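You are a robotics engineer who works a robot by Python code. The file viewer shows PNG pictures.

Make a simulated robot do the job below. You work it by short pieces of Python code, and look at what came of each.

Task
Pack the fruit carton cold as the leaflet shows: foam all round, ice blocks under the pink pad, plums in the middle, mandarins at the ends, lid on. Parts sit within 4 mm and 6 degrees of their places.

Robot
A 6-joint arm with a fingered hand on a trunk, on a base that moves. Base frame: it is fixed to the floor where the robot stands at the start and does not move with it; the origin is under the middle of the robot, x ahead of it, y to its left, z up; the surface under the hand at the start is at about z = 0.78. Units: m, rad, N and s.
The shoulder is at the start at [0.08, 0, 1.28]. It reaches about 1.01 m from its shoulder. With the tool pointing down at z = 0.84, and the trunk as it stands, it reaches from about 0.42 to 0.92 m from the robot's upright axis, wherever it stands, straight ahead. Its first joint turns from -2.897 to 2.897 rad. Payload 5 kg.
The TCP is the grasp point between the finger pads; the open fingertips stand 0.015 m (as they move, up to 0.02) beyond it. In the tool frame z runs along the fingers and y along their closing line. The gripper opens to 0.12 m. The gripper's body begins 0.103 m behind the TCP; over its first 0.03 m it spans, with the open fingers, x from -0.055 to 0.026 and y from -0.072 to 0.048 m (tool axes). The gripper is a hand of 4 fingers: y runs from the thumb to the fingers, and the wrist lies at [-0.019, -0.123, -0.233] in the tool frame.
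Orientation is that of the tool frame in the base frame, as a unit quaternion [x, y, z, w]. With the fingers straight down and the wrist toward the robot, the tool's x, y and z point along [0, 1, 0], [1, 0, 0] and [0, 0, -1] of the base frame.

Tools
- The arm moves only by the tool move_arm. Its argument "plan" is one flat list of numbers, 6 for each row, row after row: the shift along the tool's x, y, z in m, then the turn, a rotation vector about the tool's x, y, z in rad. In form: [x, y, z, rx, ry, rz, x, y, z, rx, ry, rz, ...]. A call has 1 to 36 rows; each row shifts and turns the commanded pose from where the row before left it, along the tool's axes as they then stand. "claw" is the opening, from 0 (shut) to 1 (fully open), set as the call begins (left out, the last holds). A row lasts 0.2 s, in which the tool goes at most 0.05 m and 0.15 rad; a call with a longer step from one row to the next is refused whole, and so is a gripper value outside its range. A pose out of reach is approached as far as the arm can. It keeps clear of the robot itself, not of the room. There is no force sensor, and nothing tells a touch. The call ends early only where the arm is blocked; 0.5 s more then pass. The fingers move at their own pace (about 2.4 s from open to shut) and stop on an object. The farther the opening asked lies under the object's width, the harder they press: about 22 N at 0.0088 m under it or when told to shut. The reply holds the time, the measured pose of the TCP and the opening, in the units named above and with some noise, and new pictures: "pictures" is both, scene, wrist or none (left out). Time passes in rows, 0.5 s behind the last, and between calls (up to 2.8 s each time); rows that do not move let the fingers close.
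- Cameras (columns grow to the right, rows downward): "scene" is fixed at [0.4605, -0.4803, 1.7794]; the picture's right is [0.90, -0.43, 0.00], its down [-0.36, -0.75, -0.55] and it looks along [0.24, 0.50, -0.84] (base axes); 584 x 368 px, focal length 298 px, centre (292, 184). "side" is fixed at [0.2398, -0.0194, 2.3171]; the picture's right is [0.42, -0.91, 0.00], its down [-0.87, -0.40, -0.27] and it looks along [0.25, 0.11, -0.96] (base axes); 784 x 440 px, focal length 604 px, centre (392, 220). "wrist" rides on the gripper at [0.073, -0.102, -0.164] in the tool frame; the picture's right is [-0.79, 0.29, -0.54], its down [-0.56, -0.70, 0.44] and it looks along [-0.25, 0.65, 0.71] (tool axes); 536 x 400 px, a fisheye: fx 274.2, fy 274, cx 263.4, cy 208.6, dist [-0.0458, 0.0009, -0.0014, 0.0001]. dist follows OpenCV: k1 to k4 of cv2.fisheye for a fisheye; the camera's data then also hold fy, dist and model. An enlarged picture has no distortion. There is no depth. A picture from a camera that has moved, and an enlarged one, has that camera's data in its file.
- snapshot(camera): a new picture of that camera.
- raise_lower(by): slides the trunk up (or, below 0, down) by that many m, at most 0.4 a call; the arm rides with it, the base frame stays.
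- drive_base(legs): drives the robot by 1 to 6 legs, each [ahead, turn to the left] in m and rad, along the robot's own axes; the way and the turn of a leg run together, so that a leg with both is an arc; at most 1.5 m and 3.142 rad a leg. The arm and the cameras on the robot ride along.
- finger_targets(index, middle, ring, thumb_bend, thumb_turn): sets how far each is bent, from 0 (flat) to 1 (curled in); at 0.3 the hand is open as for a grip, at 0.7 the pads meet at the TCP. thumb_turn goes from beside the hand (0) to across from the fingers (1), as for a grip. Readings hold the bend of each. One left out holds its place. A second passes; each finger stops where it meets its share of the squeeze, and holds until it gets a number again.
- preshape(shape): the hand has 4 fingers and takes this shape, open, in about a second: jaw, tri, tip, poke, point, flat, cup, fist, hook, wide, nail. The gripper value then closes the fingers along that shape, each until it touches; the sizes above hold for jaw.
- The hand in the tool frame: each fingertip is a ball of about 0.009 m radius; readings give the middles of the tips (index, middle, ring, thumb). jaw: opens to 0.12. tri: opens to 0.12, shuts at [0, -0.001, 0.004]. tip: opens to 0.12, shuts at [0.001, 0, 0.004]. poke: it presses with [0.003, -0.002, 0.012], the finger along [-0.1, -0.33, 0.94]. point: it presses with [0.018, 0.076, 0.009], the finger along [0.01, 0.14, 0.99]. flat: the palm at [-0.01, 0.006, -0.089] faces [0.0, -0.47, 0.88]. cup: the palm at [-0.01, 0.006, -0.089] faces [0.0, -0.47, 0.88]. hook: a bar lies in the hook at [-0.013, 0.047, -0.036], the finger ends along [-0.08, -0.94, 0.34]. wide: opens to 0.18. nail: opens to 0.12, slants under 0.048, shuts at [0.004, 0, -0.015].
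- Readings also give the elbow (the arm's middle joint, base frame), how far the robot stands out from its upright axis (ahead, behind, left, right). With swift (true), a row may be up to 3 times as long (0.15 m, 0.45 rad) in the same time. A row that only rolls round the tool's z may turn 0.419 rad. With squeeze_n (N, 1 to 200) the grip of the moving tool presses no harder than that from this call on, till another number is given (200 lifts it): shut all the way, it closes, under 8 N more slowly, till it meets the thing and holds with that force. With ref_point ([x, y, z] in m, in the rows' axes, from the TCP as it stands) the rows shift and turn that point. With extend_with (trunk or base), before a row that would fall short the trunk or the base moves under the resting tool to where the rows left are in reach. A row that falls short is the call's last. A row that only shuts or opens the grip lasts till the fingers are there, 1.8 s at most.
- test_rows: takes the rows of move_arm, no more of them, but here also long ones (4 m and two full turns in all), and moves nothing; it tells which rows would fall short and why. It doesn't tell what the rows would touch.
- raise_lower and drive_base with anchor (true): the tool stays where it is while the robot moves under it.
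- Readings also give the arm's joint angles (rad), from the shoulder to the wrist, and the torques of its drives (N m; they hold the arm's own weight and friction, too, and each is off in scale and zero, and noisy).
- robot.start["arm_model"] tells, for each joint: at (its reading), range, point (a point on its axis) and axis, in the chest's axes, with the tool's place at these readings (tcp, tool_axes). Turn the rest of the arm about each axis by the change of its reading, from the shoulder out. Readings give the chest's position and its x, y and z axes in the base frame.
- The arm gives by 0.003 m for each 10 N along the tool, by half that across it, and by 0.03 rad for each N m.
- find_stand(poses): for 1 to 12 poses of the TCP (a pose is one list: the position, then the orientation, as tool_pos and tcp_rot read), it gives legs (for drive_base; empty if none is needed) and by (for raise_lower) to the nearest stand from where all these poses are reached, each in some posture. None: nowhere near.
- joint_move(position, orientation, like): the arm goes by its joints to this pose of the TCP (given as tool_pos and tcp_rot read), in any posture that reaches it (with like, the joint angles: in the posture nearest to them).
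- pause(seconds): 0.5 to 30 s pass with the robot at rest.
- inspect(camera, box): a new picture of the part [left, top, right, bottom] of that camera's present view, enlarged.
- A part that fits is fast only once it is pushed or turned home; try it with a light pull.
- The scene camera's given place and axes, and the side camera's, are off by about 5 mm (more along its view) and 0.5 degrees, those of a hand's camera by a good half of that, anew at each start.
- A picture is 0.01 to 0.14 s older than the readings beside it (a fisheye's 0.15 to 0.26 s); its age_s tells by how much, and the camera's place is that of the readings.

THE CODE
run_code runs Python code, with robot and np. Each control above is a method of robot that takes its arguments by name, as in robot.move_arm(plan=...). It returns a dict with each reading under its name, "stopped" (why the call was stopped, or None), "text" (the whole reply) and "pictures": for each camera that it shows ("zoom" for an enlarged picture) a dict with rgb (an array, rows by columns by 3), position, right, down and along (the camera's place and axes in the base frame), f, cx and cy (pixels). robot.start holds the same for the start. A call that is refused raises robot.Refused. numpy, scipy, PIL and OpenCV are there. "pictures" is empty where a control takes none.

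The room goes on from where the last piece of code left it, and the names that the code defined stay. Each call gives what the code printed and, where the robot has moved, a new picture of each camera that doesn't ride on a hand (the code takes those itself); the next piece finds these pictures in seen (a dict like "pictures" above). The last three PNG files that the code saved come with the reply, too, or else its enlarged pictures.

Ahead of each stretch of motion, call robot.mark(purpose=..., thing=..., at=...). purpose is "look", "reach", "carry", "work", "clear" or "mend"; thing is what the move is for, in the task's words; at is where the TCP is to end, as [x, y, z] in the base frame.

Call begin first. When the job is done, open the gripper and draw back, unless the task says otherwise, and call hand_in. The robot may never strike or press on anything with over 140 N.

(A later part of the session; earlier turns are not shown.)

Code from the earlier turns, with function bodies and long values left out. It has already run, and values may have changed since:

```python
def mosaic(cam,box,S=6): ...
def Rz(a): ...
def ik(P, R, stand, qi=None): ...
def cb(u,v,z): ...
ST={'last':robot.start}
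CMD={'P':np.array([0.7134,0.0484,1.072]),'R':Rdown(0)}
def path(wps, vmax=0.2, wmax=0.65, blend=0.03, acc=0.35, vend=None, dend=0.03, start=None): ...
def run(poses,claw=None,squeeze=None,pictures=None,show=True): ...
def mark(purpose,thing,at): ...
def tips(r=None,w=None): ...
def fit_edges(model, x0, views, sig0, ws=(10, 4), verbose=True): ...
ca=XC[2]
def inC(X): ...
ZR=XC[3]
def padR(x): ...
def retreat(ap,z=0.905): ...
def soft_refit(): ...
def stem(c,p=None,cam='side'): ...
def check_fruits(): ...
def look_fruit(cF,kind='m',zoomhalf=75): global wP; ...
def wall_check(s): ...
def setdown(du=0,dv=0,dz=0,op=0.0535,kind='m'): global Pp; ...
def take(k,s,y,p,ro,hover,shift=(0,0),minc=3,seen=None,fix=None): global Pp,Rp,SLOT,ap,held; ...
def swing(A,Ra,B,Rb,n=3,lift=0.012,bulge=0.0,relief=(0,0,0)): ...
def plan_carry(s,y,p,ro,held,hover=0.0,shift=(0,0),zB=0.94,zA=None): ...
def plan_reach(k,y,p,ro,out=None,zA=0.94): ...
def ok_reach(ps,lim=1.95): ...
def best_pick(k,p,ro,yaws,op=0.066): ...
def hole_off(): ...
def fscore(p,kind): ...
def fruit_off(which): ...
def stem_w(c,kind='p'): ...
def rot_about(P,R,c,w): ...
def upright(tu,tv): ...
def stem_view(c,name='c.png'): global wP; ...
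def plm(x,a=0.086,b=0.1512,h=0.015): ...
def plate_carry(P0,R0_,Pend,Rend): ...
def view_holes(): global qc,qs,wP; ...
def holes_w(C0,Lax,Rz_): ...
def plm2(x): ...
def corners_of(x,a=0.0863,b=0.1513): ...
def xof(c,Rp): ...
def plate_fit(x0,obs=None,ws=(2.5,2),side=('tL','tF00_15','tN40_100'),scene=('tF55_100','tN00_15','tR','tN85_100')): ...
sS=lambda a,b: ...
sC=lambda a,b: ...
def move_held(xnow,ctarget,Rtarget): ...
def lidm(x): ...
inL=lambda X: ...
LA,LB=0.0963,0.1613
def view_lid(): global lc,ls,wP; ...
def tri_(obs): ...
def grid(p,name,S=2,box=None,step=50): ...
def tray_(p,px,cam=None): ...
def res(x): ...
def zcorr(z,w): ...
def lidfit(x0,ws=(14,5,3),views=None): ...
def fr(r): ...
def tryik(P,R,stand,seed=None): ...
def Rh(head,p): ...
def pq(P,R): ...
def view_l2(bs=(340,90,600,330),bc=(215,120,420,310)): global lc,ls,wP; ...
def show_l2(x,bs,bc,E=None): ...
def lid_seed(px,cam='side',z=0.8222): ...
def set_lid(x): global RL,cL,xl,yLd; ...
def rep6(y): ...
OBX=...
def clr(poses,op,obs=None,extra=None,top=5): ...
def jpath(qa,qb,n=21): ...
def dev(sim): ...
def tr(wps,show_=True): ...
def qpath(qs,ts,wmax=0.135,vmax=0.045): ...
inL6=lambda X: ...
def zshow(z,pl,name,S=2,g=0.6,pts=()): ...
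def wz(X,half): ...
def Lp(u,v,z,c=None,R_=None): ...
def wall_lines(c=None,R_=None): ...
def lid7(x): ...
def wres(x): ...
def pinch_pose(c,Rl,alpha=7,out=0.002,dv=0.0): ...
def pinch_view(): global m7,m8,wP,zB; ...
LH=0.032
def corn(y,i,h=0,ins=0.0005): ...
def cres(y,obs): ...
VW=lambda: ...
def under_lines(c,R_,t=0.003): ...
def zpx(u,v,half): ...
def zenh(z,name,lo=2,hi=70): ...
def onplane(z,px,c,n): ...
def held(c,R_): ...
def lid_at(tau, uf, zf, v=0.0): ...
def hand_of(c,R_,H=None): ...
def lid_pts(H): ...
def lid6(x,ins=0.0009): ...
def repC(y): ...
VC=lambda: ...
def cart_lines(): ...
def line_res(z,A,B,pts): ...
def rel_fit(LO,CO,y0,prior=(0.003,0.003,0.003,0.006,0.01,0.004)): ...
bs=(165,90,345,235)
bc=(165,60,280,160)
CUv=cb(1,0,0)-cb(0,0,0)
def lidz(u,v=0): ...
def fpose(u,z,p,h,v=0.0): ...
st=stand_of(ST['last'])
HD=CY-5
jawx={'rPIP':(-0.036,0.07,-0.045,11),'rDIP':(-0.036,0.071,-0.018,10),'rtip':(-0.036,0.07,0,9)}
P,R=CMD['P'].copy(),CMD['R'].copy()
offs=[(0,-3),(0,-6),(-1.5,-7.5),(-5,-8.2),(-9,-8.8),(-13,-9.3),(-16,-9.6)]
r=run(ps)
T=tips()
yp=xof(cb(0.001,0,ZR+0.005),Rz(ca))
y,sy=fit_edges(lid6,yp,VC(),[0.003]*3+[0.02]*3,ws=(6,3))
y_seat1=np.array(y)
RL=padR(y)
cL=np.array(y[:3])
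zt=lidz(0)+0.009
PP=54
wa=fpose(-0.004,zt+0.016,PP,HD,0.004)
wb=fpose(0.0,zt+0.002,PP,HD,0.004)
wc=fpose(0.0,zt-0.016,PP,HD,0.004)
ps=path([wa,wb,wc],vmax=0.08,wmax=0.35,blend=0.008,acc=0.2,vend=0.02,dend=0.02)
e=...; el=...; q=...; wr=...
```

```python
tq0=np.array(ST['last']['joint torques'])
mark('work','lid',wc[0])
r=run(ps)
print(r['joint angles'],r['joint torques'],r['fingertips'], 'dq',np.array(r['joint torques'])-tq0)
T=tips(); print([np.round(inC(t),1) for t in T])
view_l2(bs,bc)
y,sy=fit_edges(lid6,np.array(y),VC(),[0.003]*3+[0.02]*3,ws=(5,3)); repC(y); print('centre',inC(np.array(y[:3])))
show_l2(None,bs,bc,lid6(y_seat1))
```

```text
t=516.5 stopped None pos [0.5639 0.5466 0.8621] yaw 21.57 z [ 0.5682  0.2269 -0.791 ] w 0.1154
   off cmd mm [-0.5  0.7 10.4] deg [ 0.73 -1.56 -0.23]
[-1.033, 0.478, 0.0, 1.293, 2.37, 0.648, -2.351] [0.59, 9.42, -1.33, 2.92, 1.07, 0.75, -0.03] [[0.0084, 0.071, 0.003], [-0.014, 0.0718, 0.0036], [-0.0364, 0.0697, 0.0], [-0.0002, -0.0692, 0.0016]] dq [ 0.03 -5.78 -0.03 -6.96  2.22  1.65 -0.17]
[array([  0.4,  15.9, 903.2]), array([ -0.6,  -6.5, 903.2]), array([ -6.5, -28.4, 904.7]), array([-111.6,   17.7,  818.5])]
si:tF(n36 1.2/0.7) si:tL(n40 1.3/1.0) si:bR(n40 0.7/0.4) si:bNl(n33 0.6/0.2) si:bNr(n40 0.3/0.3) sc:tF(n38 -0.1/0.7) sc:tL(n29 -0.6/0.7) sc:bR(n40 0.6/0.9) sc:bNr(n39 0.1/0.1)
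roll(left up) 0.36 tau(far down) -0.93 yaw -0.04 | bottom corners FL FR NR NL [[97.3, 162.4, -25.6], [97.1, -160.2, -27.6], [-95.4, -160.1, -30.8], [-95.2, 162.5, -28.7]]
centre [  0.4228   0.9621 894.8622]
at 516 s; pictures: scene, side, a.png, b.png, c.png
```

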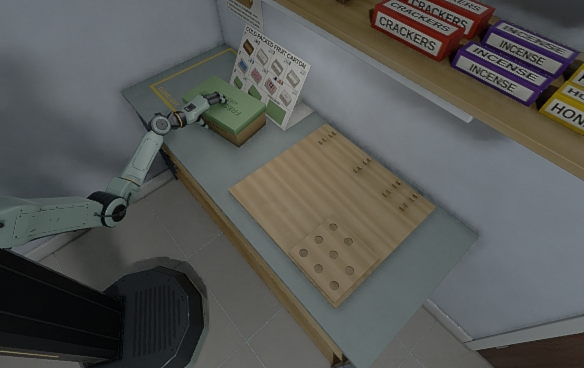

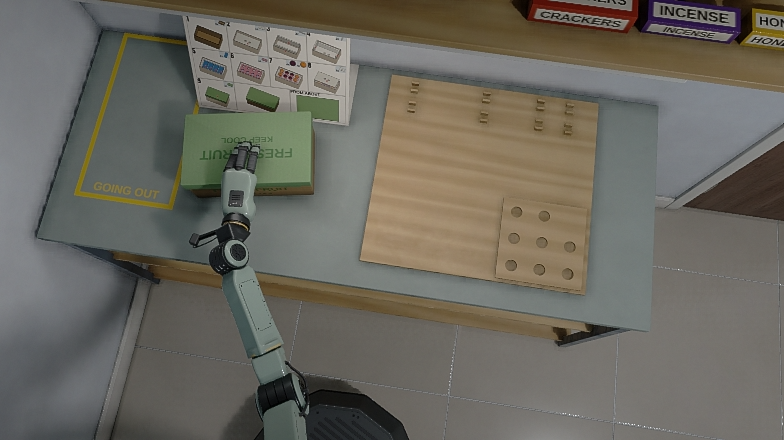

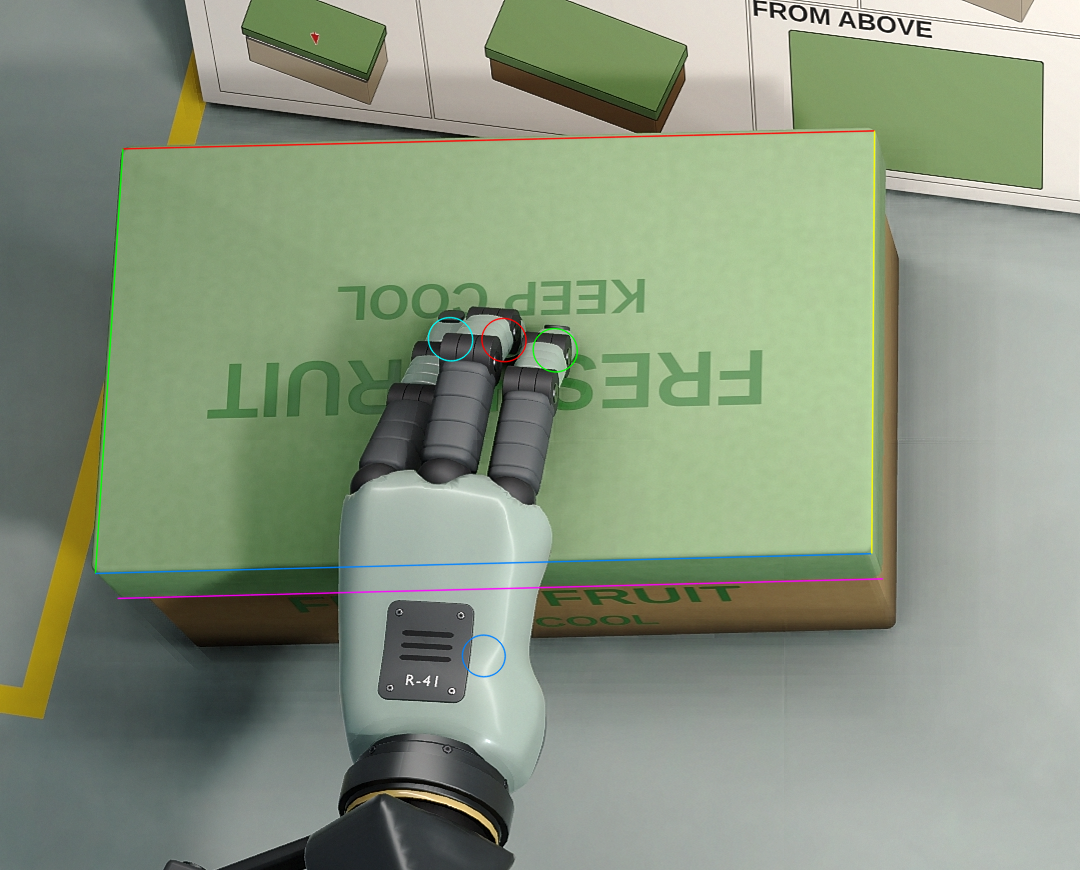

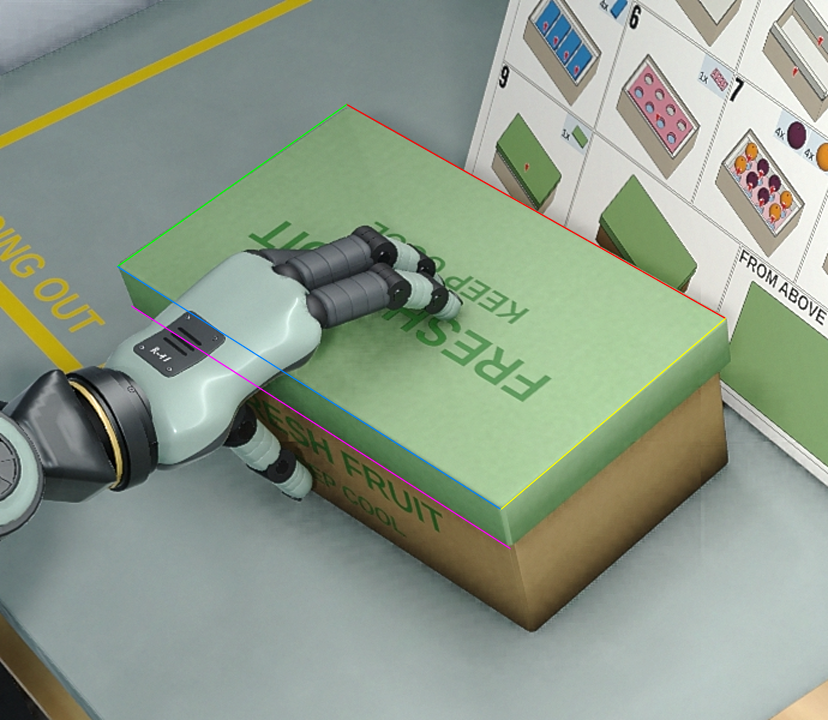

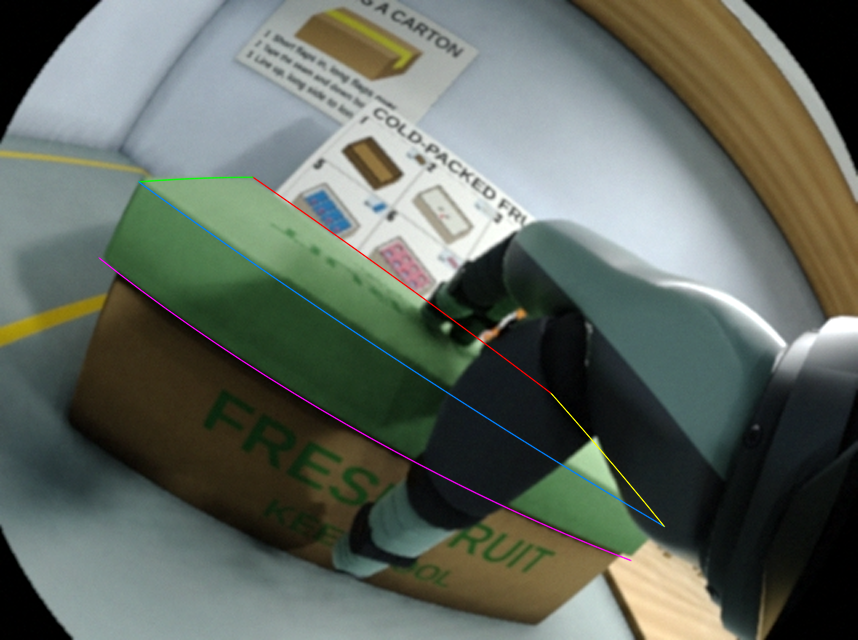

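```python
wd=fpose(-0.001,zt+0.012,PP,HD,0.004); we=fpose(-0.045,zt+0.045,48,HD,0.0); wf=fpose(-0.150,zt+0.105,36,HD-3,-0.02)
ps=path([wd,we,wf],vmax=0.16,wmax=0.5,blend=0.012,acc=0.22); print(len(ps),tr(ps))
clr(ps[3:],0.12,obs=['carton','table','lid'],extra=jawx,top=8)
q=np.array(ST['last']['joint angles']); Q=[]
for P_,R_ in ps: q,e,el,wr=ik(P_,R_,st,q); Q.append(q)
Q=np.array(Q); print(Q.min(0),Q.max(0))
print([np.round(inC(P_+R_@np.array([0,-0.07,0.002])),0) for P_,R_ in ps])
assert Q[:,1].min()>-0.25 and Q[:,4].max()<2.8 and Q[:,5].min()>0.3 and 'every row' in tr(ps)
mark('clear','lid',wf[0])
r=run(ps,claw=1.0)
view_l2(bs,bc)
y,sy=fit_edges(lid6,np.array(y),VC(),[0.003]*3+[0.02]*3,ws=(5,3)); repC(y); print('centre',inC(np.array(y[:3])))
show_l2(None,bs,bc,lid6(y))
```

```text
10 every row is in reach
[(('ttip', 'lid'), (34.3, 0)), (('mnail', 'lid'), (34.7, 0)), (('itip', 'lid'), (36.6, 0)), (('mtip', 'lid'), (36.7, 0)), (('mnail', 'carton'), (38.9, 0)), (('ttip', 'carton'), (39.1, 0)), (('itip', 'carton'), (40.8, 0)), (('mtip', 'carton'), (40.8, 0))]
[-1.1527  0.1264  0.      1.2996  2.0805  0.6725 -2.4475] [-1.0319  0.4803  0.      1.8806  2.4445  0.734  -2.2286]
[array([-113.,   17.,  814.]), array([-114.,   17.,  825.]), array([-121.,   16.,  841.]), array([-140.,   13.,  853.]), array([-162.,    9.,  865.]), array([-185.,    5.,  875.]), array([-205.,    0.,  885.]), array([-220.,   -3.,  892.]), array([-229.,   -5.,  897.]), array([-232.,   -5.,  899.])]
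t=519.0 stopped None pos [0.4549 0.4648 0.9577] yaw 19.02 z [ 0.7631  0.2619 -0.5908] w 0.1145
   off cmd mm [0.9 0.6 1.2] deg [-0.1   0.19  0.09]
si:tF(n37 1.1/0.7) si:tL(n40 1.3/1.0) si:bR(n40 0.7/0.4) si:bNl(n40 0.6/0.2) si:bNr(n40 0.3/0.3) sc:tF(n39 -0.0/0.8) sc:tL(n32 -0.5/0.8) sc:bR(n39 0.6/0.8) sc:bNr(n39 0.1/0.1)
roll(left up) 0.37 tau(far down) -0.91 yaw -0.04 | bottom corners FL FR NR NL [[96.9, 162.5, -24.8], [96.7, -160.1, -26.9], [-95.9, -160.0, -29.9], [-95.7, 162.6, -27.9]]
centre [  0.007    1.0187 895.6671]
at 519 s; pictures: scene, side, a.png, b.png, c.png
```

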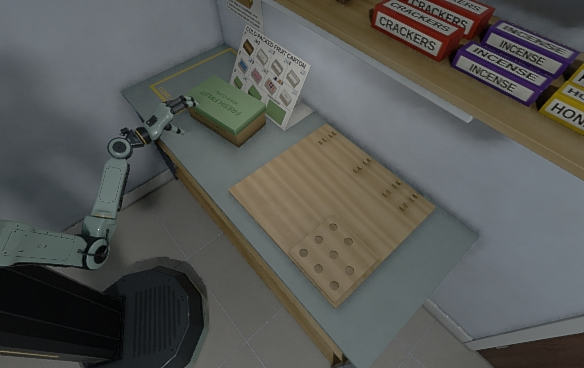

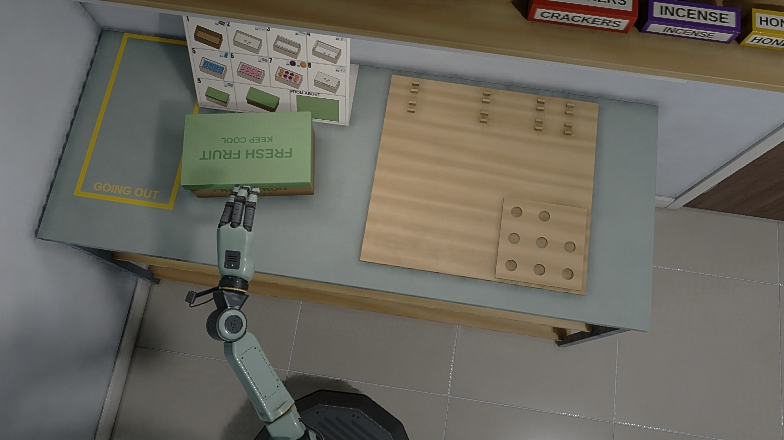

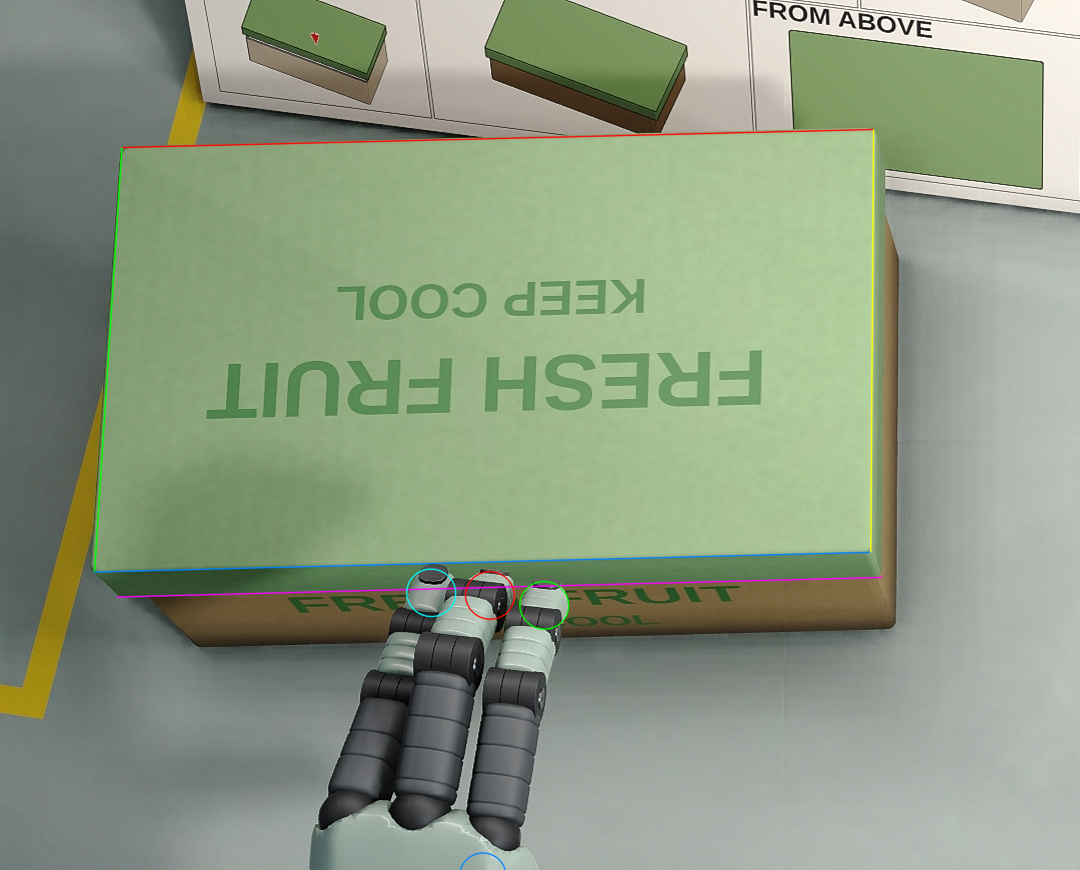

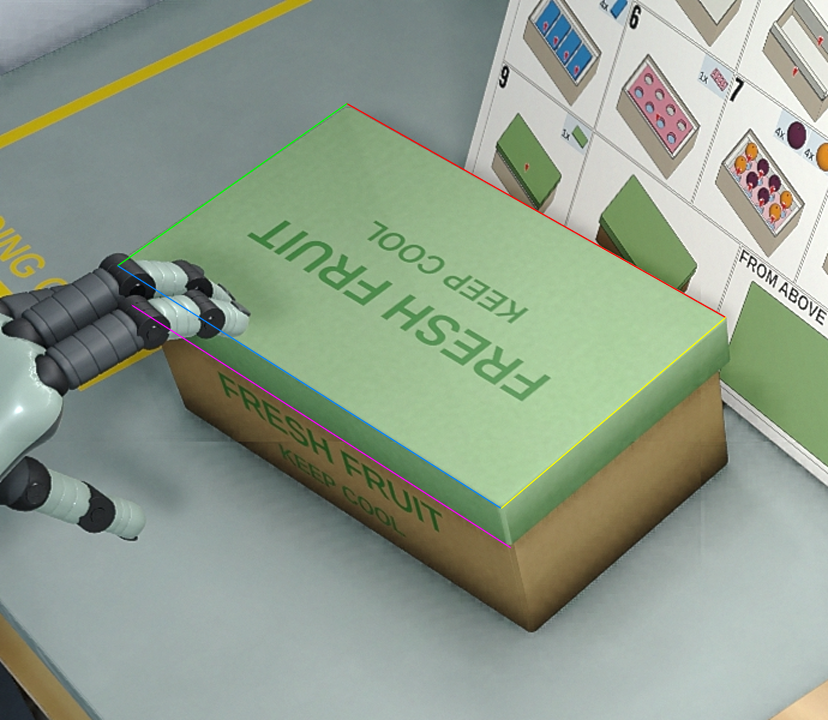

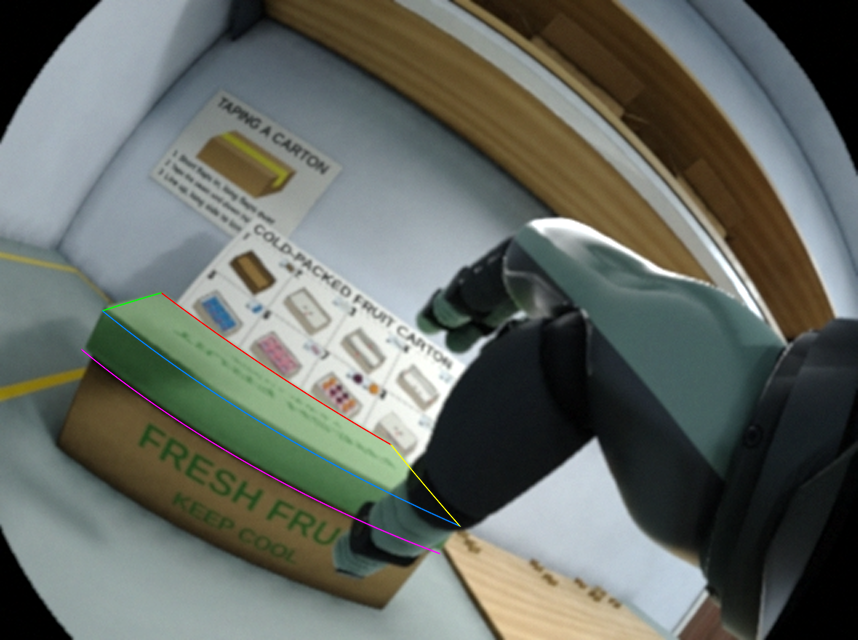

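```python
from PIL import Image
now=robot.snapshot(camera='side')['pictures']['side']['rgb']; was=robot.start['pictures']['side']['rgb']
Image.fromarray(np.vstack([was,now]).astype(np.uint8)).resize((1176,1320),Image.LANCZOS).save('a.png')
lf=mosaic('scene',[228,20,315,135]); Image.fromarray(np.asarray(lf['rgb']).astype(np.uint8)).resize((1044,1380),Image.LANCZOS).save('b.png')
lf2=mosaic('side',[178,10,360,130]); Image.fromarray(np.asarray(lf2['rgb']).astype(np.uint8)).save('c.png')
print([np.round(inC(t),0) for t in tips()])
```

```text
[array([-149.,   -8., 1009.]), array([-150.,  -31., 1009.]), array([-157.,  -52., 1014.]), array([-232.,   -6.,  901.])]
at 519 s; pictures: a.png, b.png, c.png
```

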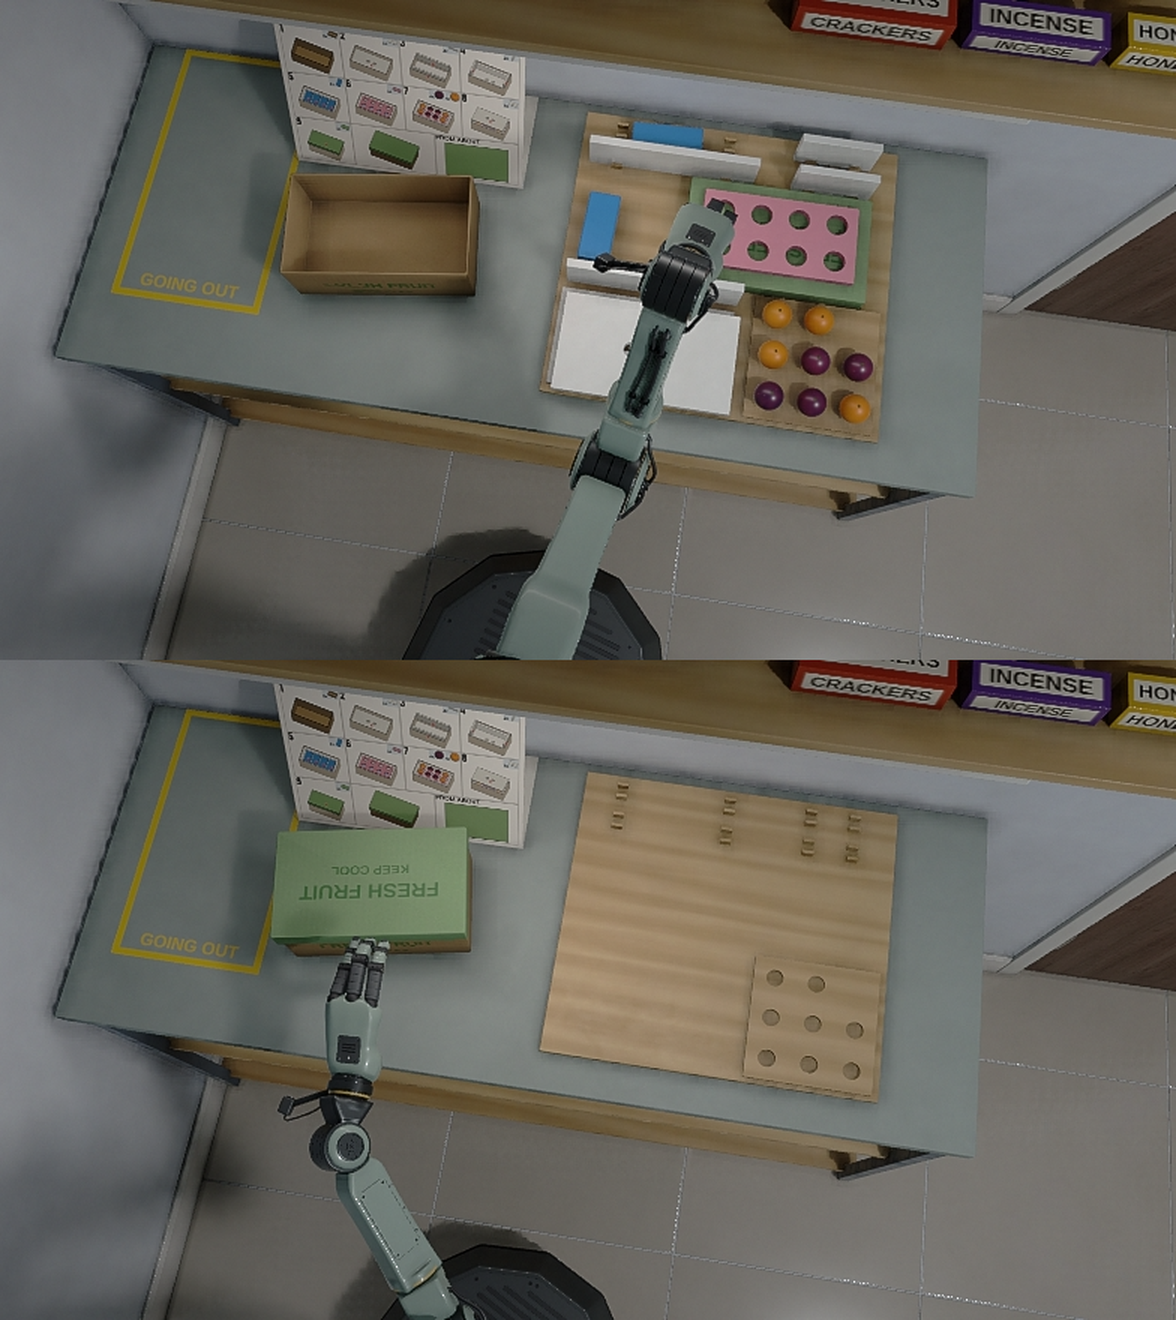

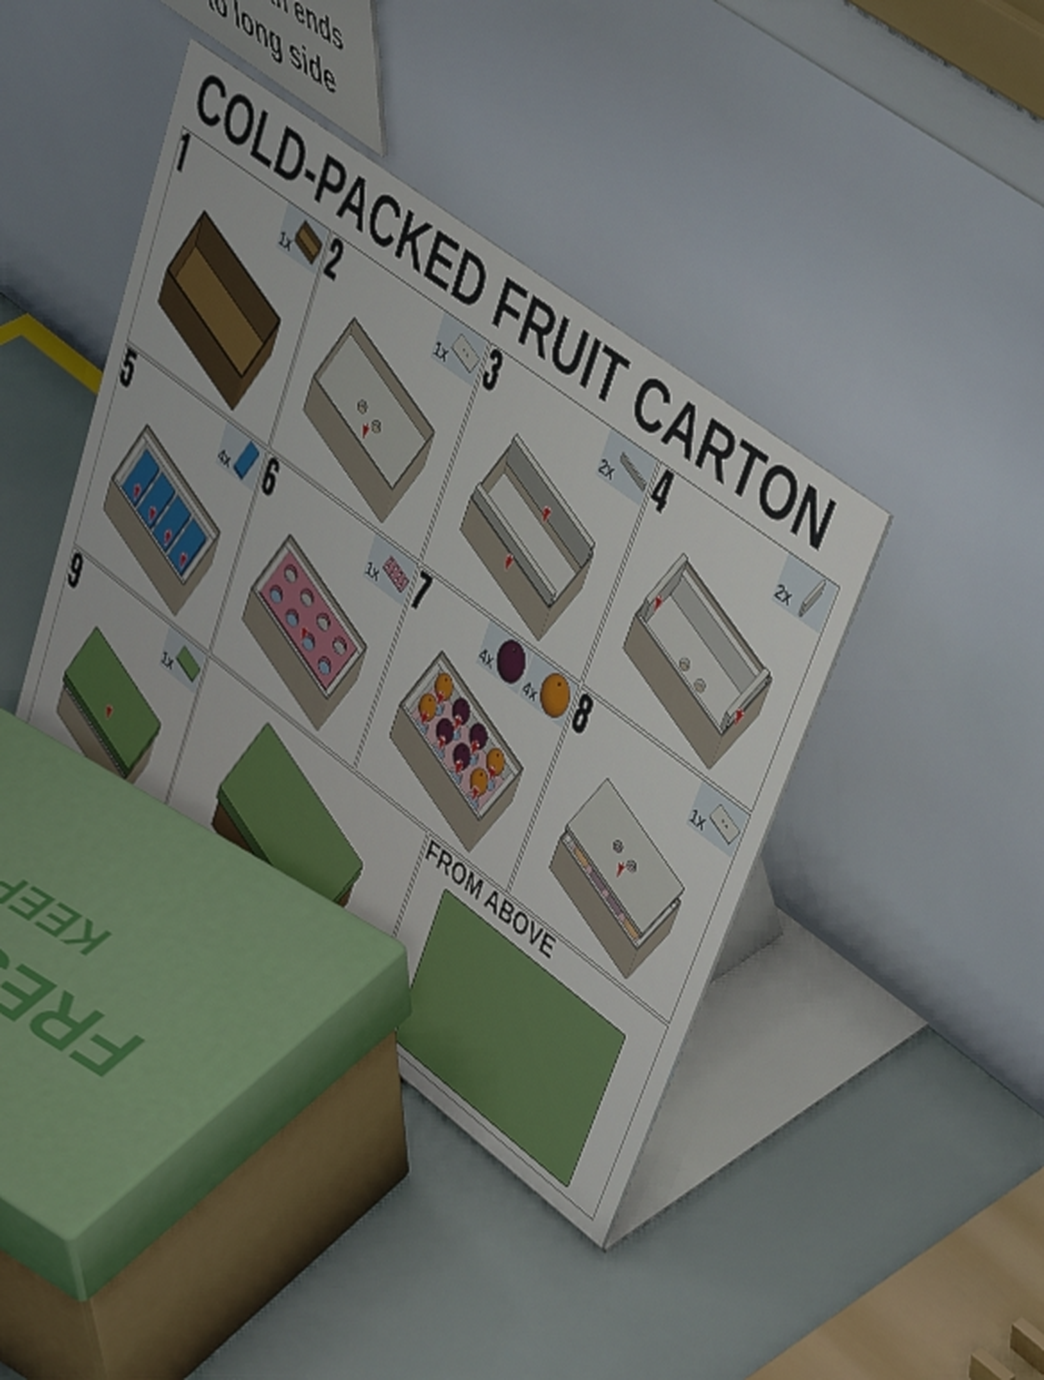

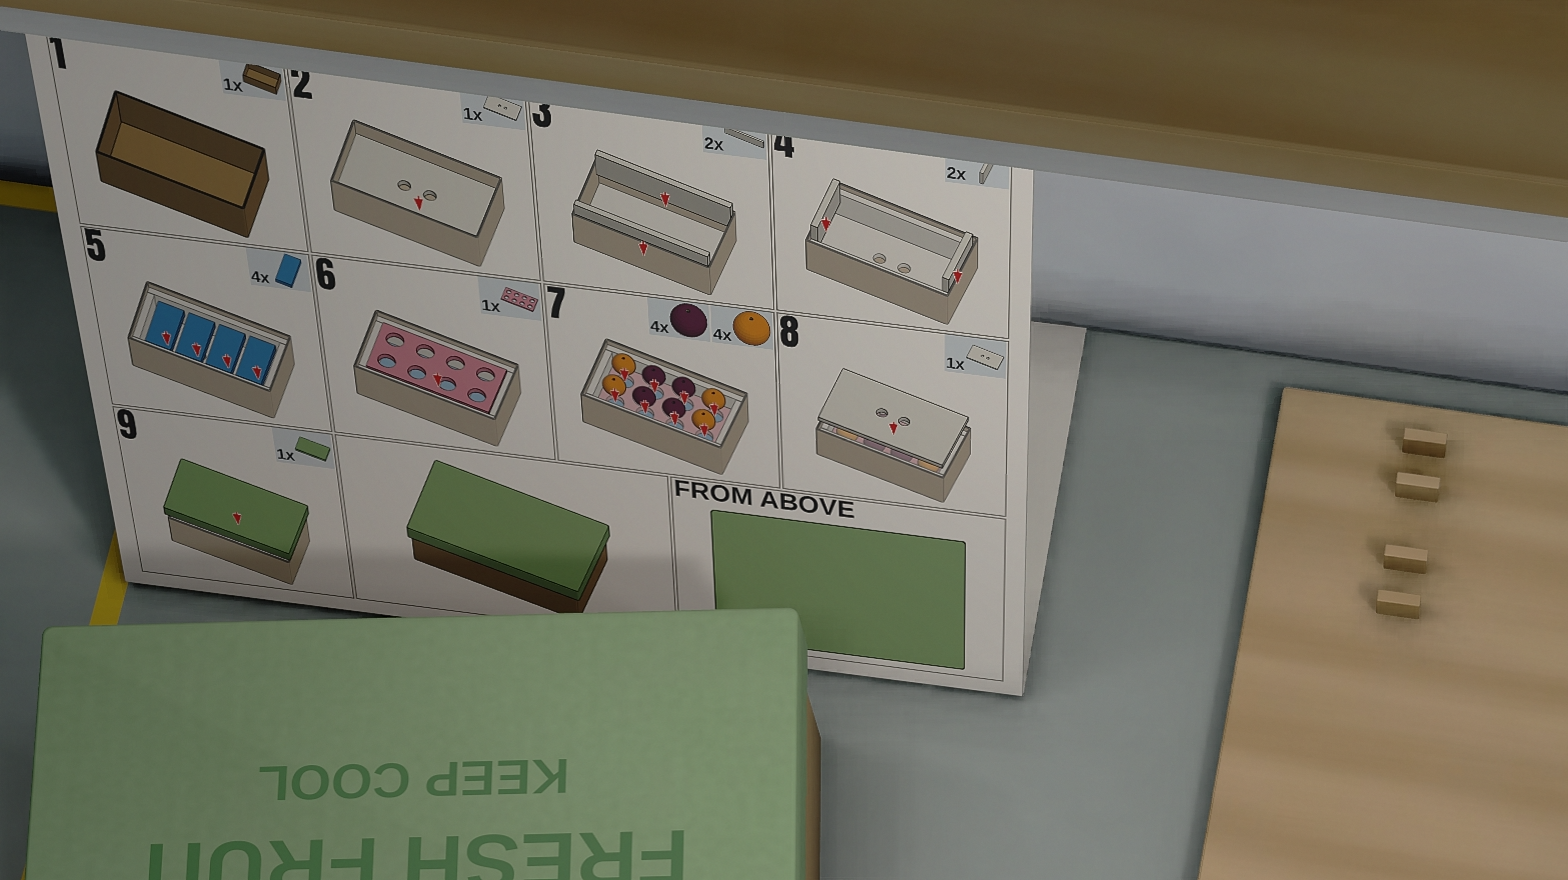

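Request:
hand_in()

```text
Handed in.
```

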